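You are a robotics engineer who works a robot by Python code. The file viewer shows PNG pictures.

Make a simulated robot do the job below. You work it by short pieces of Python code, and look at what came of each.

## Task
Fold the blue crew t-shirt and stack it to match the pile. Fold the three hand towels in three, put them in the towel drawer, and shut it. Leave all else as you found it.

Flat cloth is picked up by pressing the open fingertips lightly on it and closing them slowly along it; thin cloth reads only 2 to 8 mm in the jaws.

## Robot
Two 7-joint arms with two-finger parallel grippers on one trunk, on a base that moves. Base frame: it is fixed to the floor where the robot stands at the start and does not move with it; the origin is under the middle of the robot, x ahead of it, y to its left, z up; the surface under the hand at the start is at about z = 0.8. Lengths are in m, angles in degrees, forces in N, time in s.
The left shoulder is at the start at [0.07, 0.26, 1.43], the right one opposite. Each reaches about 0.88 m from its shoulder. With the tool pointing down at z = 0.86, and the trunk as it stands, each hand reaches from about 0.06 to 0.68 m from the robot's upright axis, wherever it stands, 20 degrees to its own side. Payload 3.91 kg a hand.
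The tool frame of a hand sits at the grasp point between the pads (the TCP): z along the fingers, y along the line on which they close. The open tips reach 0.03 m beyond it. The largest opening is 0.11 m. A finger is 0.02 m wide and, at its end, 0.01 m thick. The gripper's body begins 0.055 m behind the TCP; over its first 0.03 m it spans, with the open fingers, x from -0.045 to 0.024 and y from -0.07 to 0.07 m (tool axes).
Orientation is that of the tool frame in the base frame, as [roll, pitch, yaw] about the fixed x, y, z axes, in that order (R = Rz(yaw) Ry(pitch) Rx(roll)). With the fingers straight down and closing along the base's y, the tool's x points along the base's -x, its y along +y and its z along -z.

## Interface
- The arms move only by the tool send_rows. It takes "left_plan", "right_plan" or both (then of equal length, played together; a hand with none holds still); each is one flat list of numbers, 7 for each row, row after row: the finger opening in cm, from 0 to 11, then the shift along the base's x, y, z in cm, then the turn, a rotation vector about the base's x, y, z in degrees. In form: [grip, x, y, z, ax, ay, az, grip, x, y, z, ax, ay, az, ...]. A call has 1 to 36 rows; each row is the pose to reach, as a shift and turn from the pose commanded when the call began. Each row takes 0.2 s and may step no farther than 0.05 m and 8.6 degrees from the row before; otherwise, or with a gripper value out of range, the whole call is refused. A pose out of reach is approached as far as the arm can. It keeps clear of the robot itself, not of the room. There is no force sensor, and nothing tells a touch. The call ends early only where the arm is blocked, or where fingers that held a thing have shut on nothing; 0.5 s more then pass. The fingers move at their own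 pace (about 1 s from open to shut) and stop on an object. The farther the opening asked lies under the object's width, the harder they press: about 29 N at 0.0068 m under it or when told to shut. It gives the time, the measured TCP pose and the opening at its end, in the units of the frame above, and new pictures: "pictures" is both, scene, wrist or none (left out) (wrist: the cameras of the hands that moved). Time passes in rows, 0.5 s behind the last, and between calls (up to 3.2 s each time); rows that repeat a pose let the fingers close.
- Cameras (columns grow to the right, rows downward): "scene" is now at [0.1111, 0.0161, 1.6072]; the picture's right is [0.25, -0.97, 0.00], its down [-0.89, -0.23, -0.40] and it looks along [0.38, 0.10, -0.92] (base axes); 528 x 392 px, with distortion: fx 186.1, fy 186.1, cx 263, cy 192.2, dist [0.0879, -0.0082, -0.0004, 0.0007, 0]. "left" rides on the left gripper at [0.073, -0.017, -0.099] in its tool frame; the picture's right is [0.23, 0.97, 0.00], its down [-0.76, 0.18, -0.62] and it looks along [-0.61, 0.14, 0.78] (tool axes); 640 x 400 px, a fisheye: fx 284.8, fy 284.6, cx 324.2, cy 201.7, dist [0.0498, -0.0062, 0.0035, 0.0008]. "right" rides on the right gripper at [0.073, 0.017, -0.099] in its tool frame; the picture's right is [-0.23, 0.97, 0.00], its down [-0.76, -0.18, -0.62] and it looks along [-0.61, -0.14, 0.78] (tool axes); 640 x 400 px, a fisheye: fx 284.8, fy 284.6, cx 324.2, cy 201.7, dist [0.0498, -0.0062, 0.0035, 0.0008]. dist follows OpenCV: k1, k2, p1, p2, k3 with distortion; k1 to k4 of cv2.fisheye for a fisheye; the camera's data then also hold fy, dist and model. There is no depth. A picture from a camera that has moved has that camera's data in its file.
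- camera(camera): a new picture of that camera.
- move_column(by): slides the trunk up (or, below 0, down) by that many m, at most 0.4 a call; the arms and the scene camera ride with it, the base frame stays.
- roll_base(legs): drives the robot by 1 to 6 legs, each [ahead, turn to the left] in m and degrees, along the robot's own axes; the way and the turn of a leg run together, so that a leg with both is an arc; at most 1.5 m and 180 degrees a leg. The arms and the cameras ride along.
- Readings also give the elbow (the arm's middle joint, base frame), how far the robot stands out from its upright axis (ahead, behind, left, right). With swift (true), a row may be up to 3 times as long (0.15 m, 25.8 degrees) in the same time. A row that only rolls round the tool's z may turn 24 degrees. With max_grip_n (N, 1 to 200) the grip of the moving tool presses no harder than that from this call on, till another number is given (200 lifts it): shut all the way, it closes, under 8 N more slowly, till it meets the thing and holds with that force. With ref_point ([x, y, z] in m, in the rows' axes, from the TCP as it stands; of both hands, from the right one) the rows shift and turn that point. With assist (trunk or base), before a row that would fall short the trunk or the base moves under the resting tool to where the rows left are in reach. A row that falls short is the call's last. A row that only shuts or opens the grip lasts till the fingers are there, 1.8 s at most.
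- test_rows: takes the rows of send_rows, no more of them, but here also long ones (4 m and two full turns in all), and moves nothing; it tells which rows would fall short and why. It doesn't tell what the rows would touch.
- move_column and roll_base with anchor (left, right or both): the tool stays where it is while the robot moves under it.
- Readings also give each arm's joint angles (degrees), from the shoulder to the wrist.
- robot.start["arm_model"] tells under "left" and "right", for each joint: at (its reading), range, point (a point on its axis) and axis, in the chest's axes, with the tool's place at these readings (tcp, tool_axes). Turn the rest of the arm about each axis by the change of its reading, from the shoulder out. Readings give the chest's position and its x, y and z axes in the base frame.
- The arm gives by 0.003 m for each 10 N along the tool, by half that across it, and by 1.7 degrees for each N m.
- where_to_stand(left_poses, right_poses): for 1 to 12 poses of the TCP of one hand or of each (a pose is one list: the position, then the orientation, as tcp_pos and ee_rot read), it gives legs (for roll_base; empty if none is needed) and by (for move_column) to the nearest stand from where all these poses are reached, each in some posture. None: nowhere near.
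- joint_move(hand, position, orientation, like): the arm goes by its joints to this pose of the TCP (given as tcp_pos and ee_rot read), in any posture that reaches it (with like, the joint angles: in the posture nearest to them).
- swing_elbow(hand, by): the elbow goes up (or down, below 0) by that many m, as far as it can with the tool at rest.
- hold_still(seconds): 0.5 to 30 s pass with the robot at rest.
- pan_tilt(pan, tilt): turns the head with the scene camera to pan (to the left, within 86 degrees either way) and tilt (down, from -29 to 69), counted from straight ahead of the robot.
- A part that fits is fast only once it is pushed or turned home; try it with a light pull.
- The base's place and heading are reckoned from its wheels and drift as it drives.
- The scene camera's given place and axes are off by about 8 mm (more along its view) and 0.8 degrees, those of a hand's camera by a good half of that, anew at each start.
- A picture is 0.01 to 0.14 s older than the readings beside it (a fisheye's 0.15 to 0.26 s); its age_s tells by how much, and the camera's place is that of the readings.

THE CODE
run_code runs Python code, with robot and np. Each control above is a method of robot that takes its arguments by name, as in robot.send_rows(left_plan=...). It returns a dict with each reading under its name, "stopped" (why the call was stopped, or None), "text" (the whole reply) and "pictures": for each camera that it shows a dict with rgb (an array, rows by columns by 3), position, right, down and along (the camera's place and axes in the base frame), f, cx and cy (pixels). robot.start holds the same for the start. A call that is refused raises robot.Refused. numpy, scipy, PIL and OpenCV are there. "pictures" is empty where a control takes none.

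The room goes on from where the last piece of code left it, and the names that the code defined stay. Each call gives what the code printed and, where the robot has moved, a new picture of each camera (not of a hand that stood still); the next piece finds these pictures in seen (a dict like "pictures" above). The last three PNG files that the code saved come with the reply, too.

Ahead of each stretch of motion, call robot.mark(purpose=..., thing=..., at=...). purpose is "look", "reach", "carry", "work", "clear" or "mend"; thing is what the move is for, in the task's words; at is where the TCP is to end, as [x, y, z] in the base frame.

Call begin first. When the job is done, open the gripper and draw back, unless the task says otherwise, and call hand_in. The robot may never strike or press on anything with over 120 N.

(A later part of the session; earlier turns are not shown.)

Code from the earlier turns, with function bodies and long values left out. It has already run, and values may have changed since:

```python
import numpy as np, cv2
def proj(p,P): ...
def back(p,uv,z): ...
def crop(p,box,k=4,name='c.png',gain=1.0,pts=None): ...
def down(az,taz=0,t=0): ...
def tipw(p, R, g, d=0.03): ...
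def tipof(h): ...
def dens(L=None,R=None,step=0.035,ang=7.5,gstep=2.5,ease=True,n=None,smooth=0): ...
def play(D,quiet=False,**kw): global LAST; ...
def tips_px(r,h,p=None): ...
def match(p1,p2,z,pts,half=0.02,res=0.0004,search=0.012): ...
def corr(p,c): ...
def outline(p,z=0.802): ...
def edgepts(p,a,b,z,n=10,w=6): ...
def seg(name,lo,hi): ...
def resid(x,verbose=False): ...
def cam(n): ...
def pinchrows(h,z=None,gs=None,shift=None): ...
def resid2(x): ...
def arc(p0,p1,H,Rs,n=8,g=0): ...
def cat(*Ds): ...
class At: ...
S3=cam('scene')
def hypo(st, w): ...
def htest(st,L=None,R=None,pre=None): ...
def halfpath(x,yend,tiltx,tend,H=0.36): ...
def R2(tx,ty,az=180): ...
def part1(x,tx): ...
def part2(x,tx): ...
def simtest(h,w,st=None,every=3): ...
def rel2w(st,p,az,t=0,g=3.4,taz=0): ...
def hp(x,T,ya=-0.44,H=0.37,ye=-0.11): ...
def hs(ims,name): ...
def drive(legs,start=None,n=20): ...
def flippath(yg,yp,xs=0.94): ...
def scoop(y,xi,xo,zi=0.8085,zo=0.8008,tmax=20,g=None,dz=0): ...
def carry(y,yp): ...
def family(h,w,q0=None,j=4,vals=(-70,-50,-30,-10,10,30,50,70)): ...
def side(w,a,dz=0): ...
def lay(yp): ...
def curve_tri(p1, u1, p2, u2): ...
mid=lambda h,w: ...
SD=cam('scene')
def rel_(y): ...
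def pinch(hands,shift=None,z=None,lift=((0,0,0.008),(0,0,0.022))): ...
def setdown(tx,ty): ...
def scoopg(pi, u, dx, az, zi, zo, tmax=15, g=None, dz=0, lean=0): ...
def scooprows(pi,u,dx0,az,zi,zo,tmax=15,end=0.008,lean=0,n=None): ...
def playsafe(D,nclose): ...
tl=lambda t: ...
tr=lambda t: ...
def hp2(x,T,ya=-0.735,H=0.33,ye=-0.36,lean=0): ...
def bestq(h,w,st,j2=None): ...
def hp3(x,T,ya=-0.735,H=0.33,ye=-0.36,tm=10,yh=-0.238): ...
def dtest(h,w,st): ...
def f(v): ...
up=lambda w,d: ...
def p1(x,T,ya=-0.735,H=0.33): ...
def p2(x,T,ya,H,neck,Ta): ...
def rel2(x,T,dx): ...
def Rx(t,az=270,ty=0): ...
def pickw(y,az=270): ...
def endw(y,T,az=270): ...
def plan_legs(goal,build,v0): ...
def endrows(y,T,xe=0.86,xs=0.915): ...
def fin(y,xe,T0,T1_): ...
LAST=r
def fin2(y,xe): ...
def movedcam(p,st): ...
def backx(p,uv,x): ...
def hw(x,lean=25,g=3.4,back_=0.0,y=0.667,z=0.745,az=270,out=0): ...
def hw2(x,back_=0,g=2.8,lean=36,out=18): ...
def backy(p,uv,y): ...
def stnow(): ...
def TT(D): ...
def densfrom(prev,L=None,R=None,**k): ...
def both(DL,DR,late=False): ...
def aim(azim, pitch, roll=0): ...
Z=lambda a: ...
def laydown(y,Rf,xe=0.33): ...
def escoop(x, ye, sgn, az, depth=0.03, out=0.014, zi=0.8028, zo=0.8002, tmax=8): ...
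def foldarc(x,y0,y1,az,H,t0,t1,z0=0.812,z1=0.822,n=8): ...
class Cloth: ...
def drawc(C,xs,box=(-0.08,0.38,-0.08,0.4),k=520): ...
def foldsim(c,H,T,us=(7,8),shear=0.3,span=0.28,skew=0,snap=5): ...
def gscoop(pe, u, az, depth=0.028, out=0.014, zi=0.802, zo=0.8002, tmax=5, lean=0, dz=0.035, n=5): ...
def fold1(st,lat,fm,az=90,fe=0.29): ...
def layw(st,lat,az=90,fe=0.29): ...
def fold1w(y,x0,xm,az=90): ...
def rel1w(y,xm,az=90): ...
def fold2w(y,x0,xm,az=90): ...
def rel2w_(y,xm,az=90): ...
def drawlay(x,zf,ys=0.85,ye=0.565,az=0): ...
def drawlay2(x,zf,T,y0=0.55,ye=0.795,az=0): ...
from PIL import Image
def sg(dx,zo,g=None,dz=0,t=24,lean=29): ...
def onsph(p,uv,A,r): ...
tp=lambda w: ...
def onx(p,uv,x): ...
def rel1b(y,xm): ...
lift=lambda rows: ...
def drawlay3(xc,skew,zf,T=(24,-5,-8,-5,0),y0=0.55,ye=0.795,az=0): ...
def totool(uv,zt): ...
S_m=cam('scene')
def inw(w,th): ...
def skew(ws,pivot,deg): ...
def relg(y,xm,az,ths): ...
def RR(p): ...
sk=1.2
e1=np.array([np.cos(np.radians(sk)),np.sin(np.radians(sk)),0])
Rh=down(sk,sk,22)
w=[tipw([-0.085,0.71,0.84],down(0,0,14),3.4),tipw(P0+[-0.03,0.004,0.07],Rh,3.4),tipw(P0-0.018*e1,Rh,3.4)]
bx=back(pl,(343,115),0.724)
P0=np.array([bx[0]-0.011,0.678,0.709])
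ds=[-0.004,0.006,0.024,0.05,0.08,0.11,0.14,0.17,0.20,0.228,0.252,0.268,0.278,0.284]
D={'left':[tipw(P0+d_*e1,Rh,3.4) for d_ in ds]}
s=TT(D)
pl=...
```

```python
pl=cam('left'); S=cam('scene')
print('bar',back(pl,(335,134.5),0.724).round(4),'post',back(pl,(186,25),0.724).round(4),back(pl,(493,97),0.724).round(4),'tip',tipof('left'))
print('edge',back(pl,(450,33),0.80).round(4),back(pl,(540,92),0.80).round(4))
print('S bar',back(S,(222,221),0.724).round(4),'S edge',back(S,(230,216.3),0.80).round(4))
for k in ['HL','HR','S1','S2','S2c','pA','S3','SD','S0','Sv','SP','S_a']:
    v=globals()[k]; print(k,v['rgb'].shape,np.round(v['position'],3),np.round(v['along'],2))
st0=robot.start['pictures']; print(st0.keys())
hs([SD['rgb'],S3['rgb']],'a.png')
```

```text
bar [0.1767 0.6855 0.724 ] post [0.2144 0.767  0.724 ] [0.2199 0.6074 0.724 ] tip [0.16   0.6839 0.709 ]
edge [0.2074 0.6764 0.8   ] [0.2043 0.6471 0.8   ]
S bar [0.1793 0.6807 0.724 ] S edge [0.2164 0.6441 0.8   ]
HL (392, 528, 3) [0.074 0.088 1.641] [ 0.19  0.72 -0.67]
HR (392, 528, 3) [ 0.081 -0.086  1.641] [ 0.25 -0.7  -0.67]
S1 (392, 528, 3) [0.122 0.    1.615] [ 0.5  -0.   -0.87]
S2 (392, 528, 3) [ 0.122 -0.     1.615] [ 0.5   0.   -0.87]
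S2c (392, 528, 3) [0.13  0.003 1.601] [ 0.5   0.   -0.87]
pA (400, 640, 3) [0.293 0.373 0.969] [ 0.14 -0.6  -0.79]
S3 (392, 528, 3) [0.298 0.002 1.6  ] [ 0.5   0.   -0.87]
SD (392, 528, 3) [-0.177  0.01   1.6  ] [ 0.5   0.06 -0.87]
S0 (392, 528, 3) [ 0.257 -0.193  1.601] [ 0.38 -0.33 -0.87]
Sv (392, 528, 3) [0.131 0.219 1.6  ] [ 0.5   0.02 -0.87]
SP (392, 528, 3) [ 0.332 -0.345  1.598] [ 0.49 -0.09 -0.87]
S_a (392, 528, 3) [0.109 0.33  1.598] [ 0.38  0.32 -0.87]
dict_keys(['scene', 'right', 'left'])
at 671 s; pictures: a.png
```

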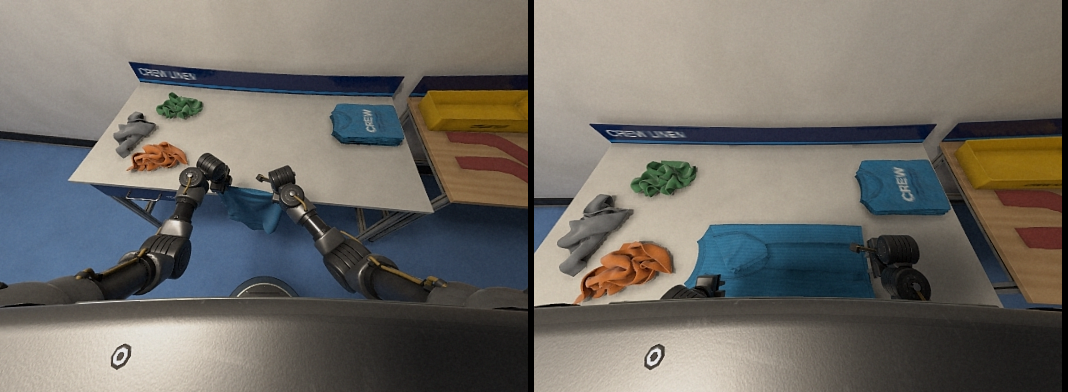

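```python
D={'left':[tipw(P0+d_*e1,Rh,3.4) for d_ in (0.288,0.292)]}
r=play(D)
pl=cam('left'); crop(pl,(150,0,520,200),k=3,name='a.png',gain=1.2)
```

```text
left tcp [0.1554, 0.6831, 0.7369] err_mm [-1.4 -0.8  0.1] rot [-179.9, -22.0, 1.2] aerr 0.1 open 0.035 j [45.5, 27.6, -112.9, 62.3, -12.3, -9.1, -111.8] elb [-0.079, 0.675, 1.177]
t 671.4 stopped None base [0.0612, 0.1797, 53.0] chest z 1.4295
at 671 s; pictures: scene, left, a.png
```

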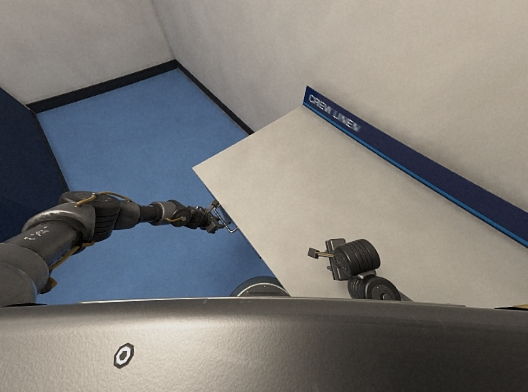

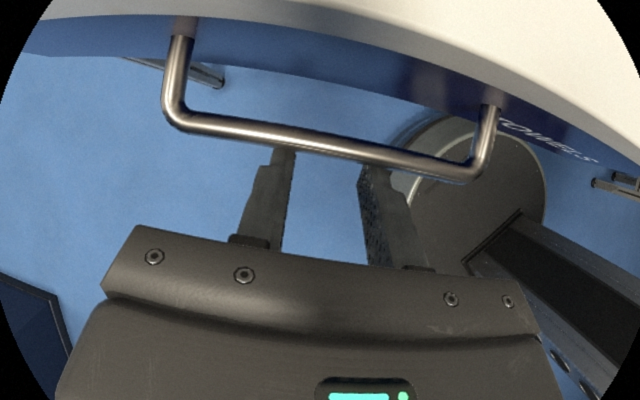

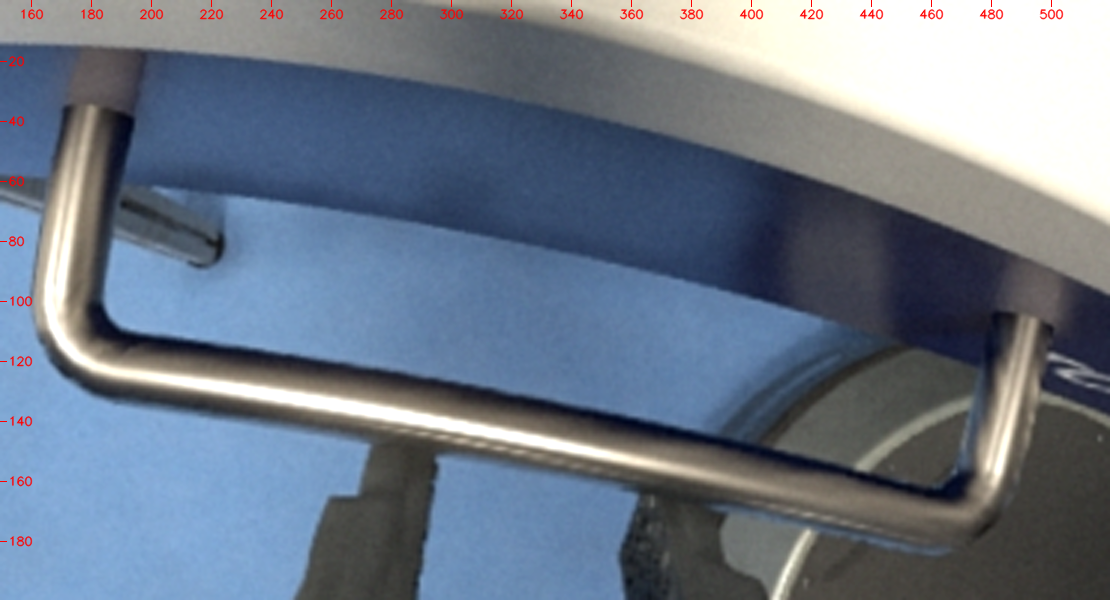

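```python
print('bar',back(pl,(335,145),0.724).round(4))
w=[tipw(P0+0.26*e1+[0,0,0.004],Rh,3.6),tipw([0.085,0.675,0.79],down(sk,sk,18),5),tipw([0.07,0.65,0.90],down(15,20,15),7)]
D=dens(L=w,smooth=1); s=TT(D); print(s,len(D['left']))
if 'every row' in s:
    robot.mark(purpose='clear',thing='towel drawer',at=w[-1][0].round(3).tolist())
    r=play(D)
```

```text
bar [0.1783 0.6844 0.724 ]
every row is in reach 8
left tcp [0.0627, 0.6472, 0.9293] err_mm [-0.  -0.1  0.3] rot [-178.6, -15.1, 14.6] aerr 0.3 open 0.0701 j [62.2, 51.4, -112.0, 116.9, -37.9, -39.4, -80.7] elb [-0.191, 0.739, 1.299]
t 673.5 stopped None base [0.0612, 0.1797, 52.9] chest z 1.4301
at 674 s; pictures: scene, left
```

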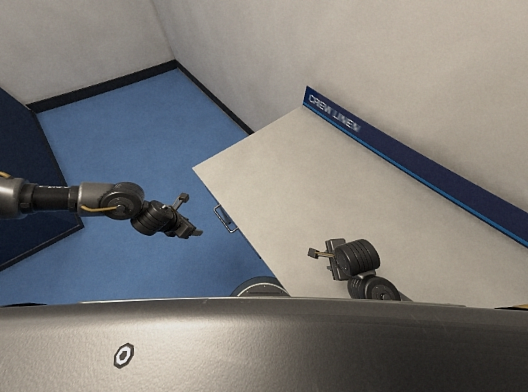

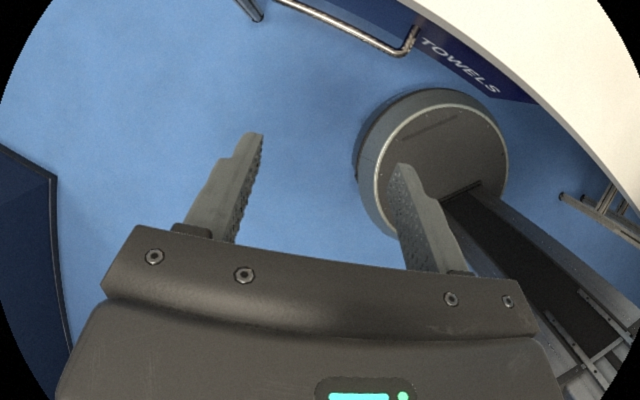

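```python
S=cam('scene'); pl=cam('left'); pr=cam('right')
print('S bar',back(S,(222,221),0.724).round(4))
crop(S,(170,160,290,290),k=7,name='a.png',gain=1.3); Image.fromarray(S['rgb']).resize((1056,784),Image.LANCZOS).save('s.png')
```

```text
S bar [0.1793 0.681  0.724 ]
at 674 s; pictures: a.png, s.png
```

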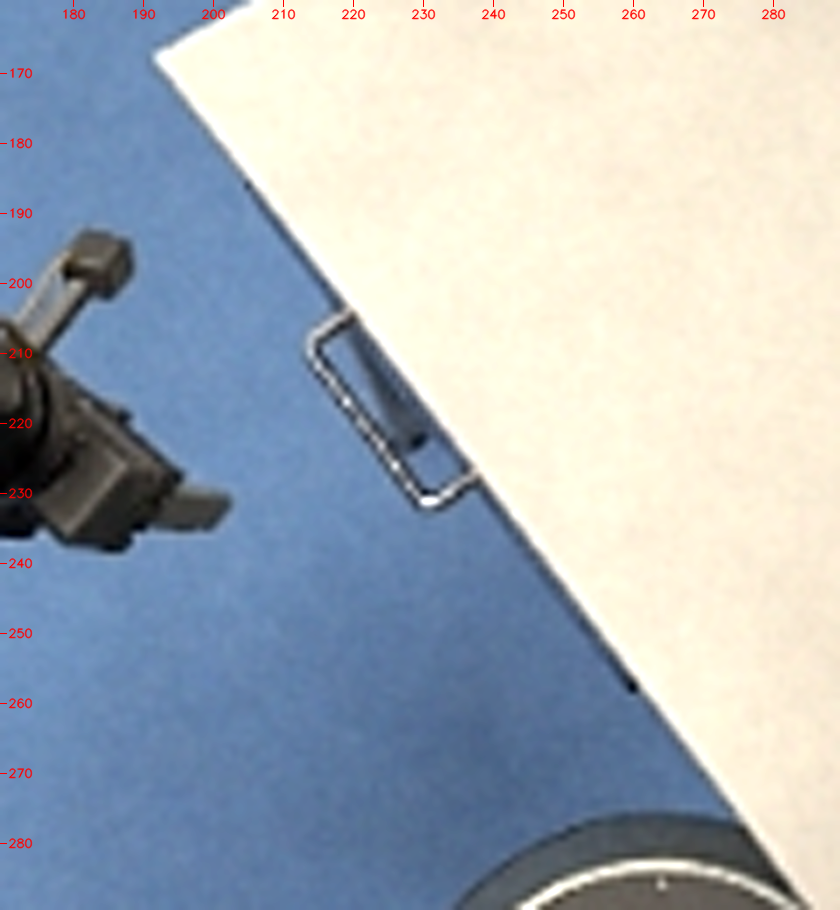

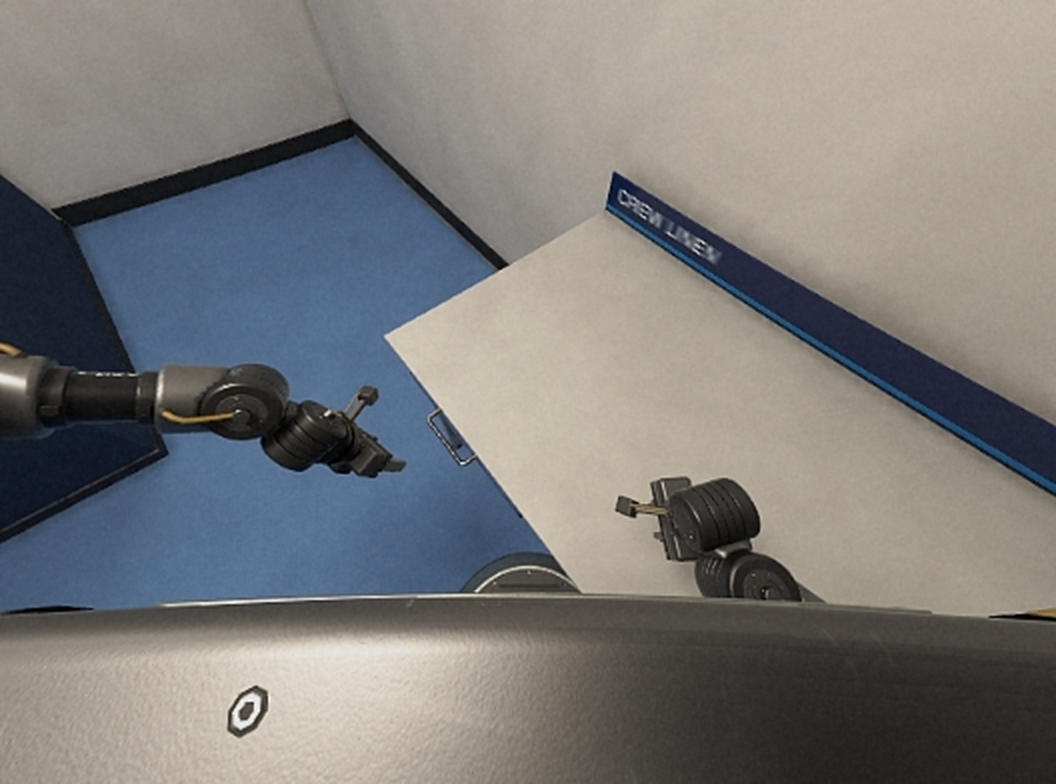

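```python
crop(SD,(100,180,180,220),k=12,name='a.png',gain=1.6)
crop(S_m,(340,125,475,215),k=8,name='b.png',gain=1.3)
crop(SD,(320,90,420,160),k=10,name='c.png',gain=1.3)
```

```text
at 674 s; pictures: a.png, b.png, c.png
```

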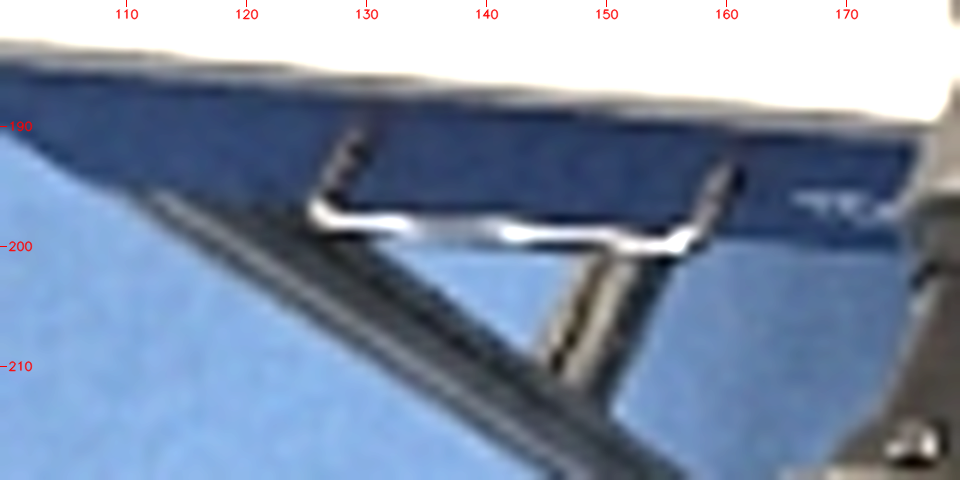

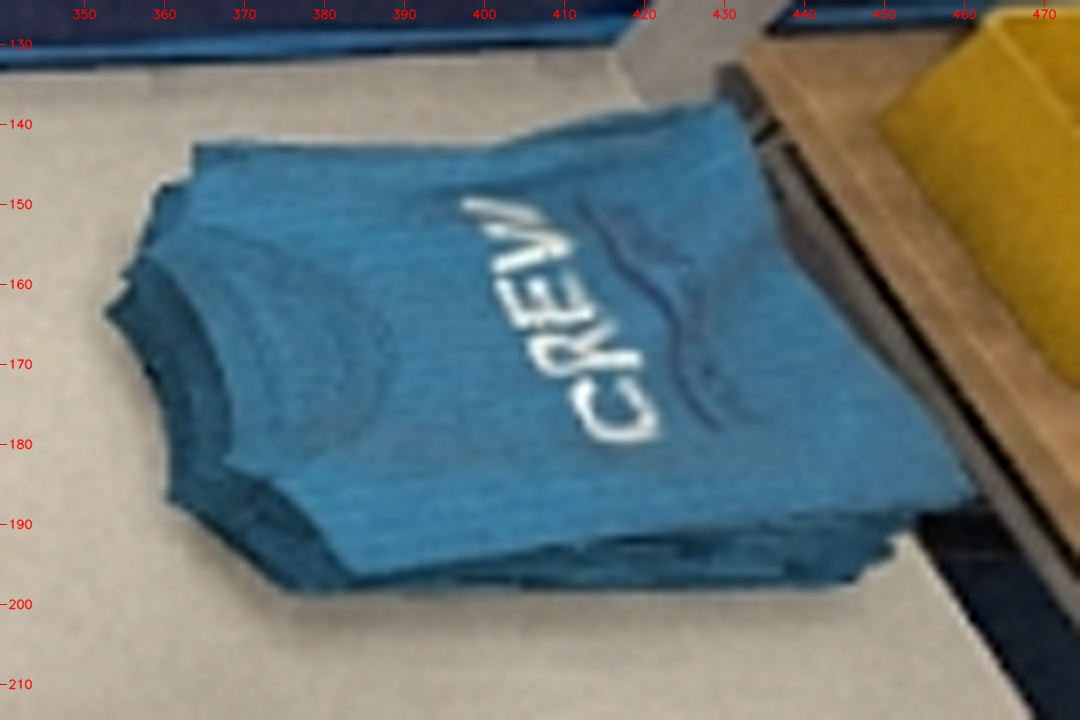

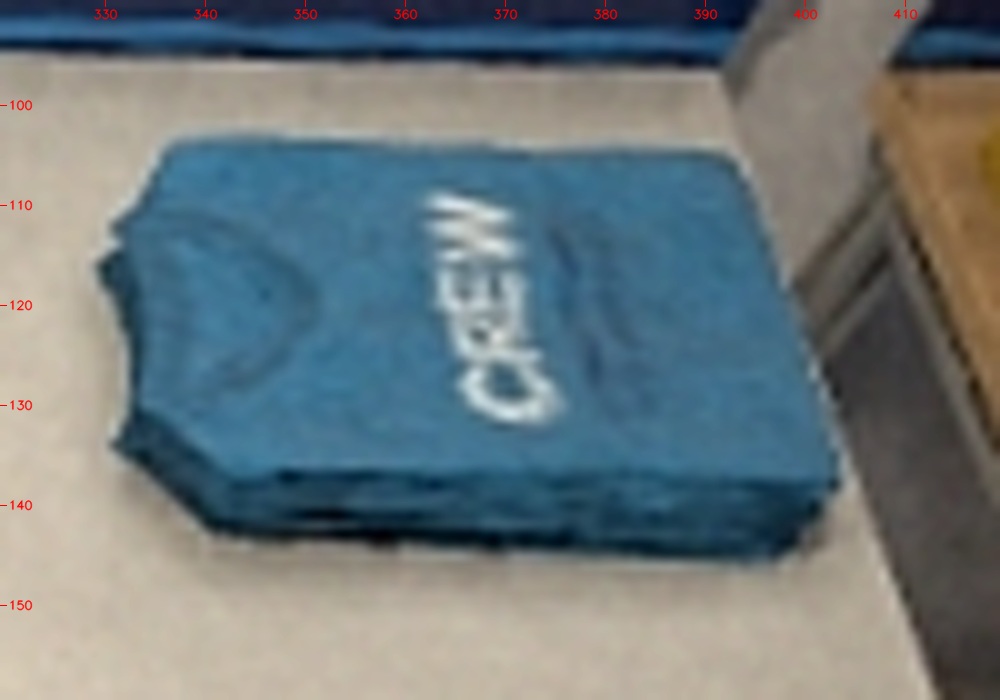

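```python
b0=back(SD,(141,198.7),0.724); e0=[back(SD,uv,0.80) for uv in ((110,183.6),(140,186),(170,188.3))]; print(b0.round(4),[e.round(4) for e in e0])
b1=back(S,(222,221),0.724); e1_=[back(S,uv,0.80) for uv in ((212,192),(230,216.3),(245,236))]; print(b1.round(4),[e.round(4) for e in e1_])
print(LAST['left_opening'],LAST['right_opening'])
```

```text
[0.2172 0.6886 0.724 ] [array([0.2477, 0.8056, 0.8   ]), array([0.25  , 0.6642, 0.8   ]), array([0.253 , 0.5196, 0.8   ])]
[0.1793 0.681  0.724 ] [array([0.2147, 0.8078, 0.8   ]), array([0.2165, 0.6443, 0.8   ]), array([0.2197, 0.5266, 0.8   ])]
0.0701 0.0357
at 674 s; pictures: none, as the robot has not moved
```

Request:
hand_in()

```text
Handed in.
```

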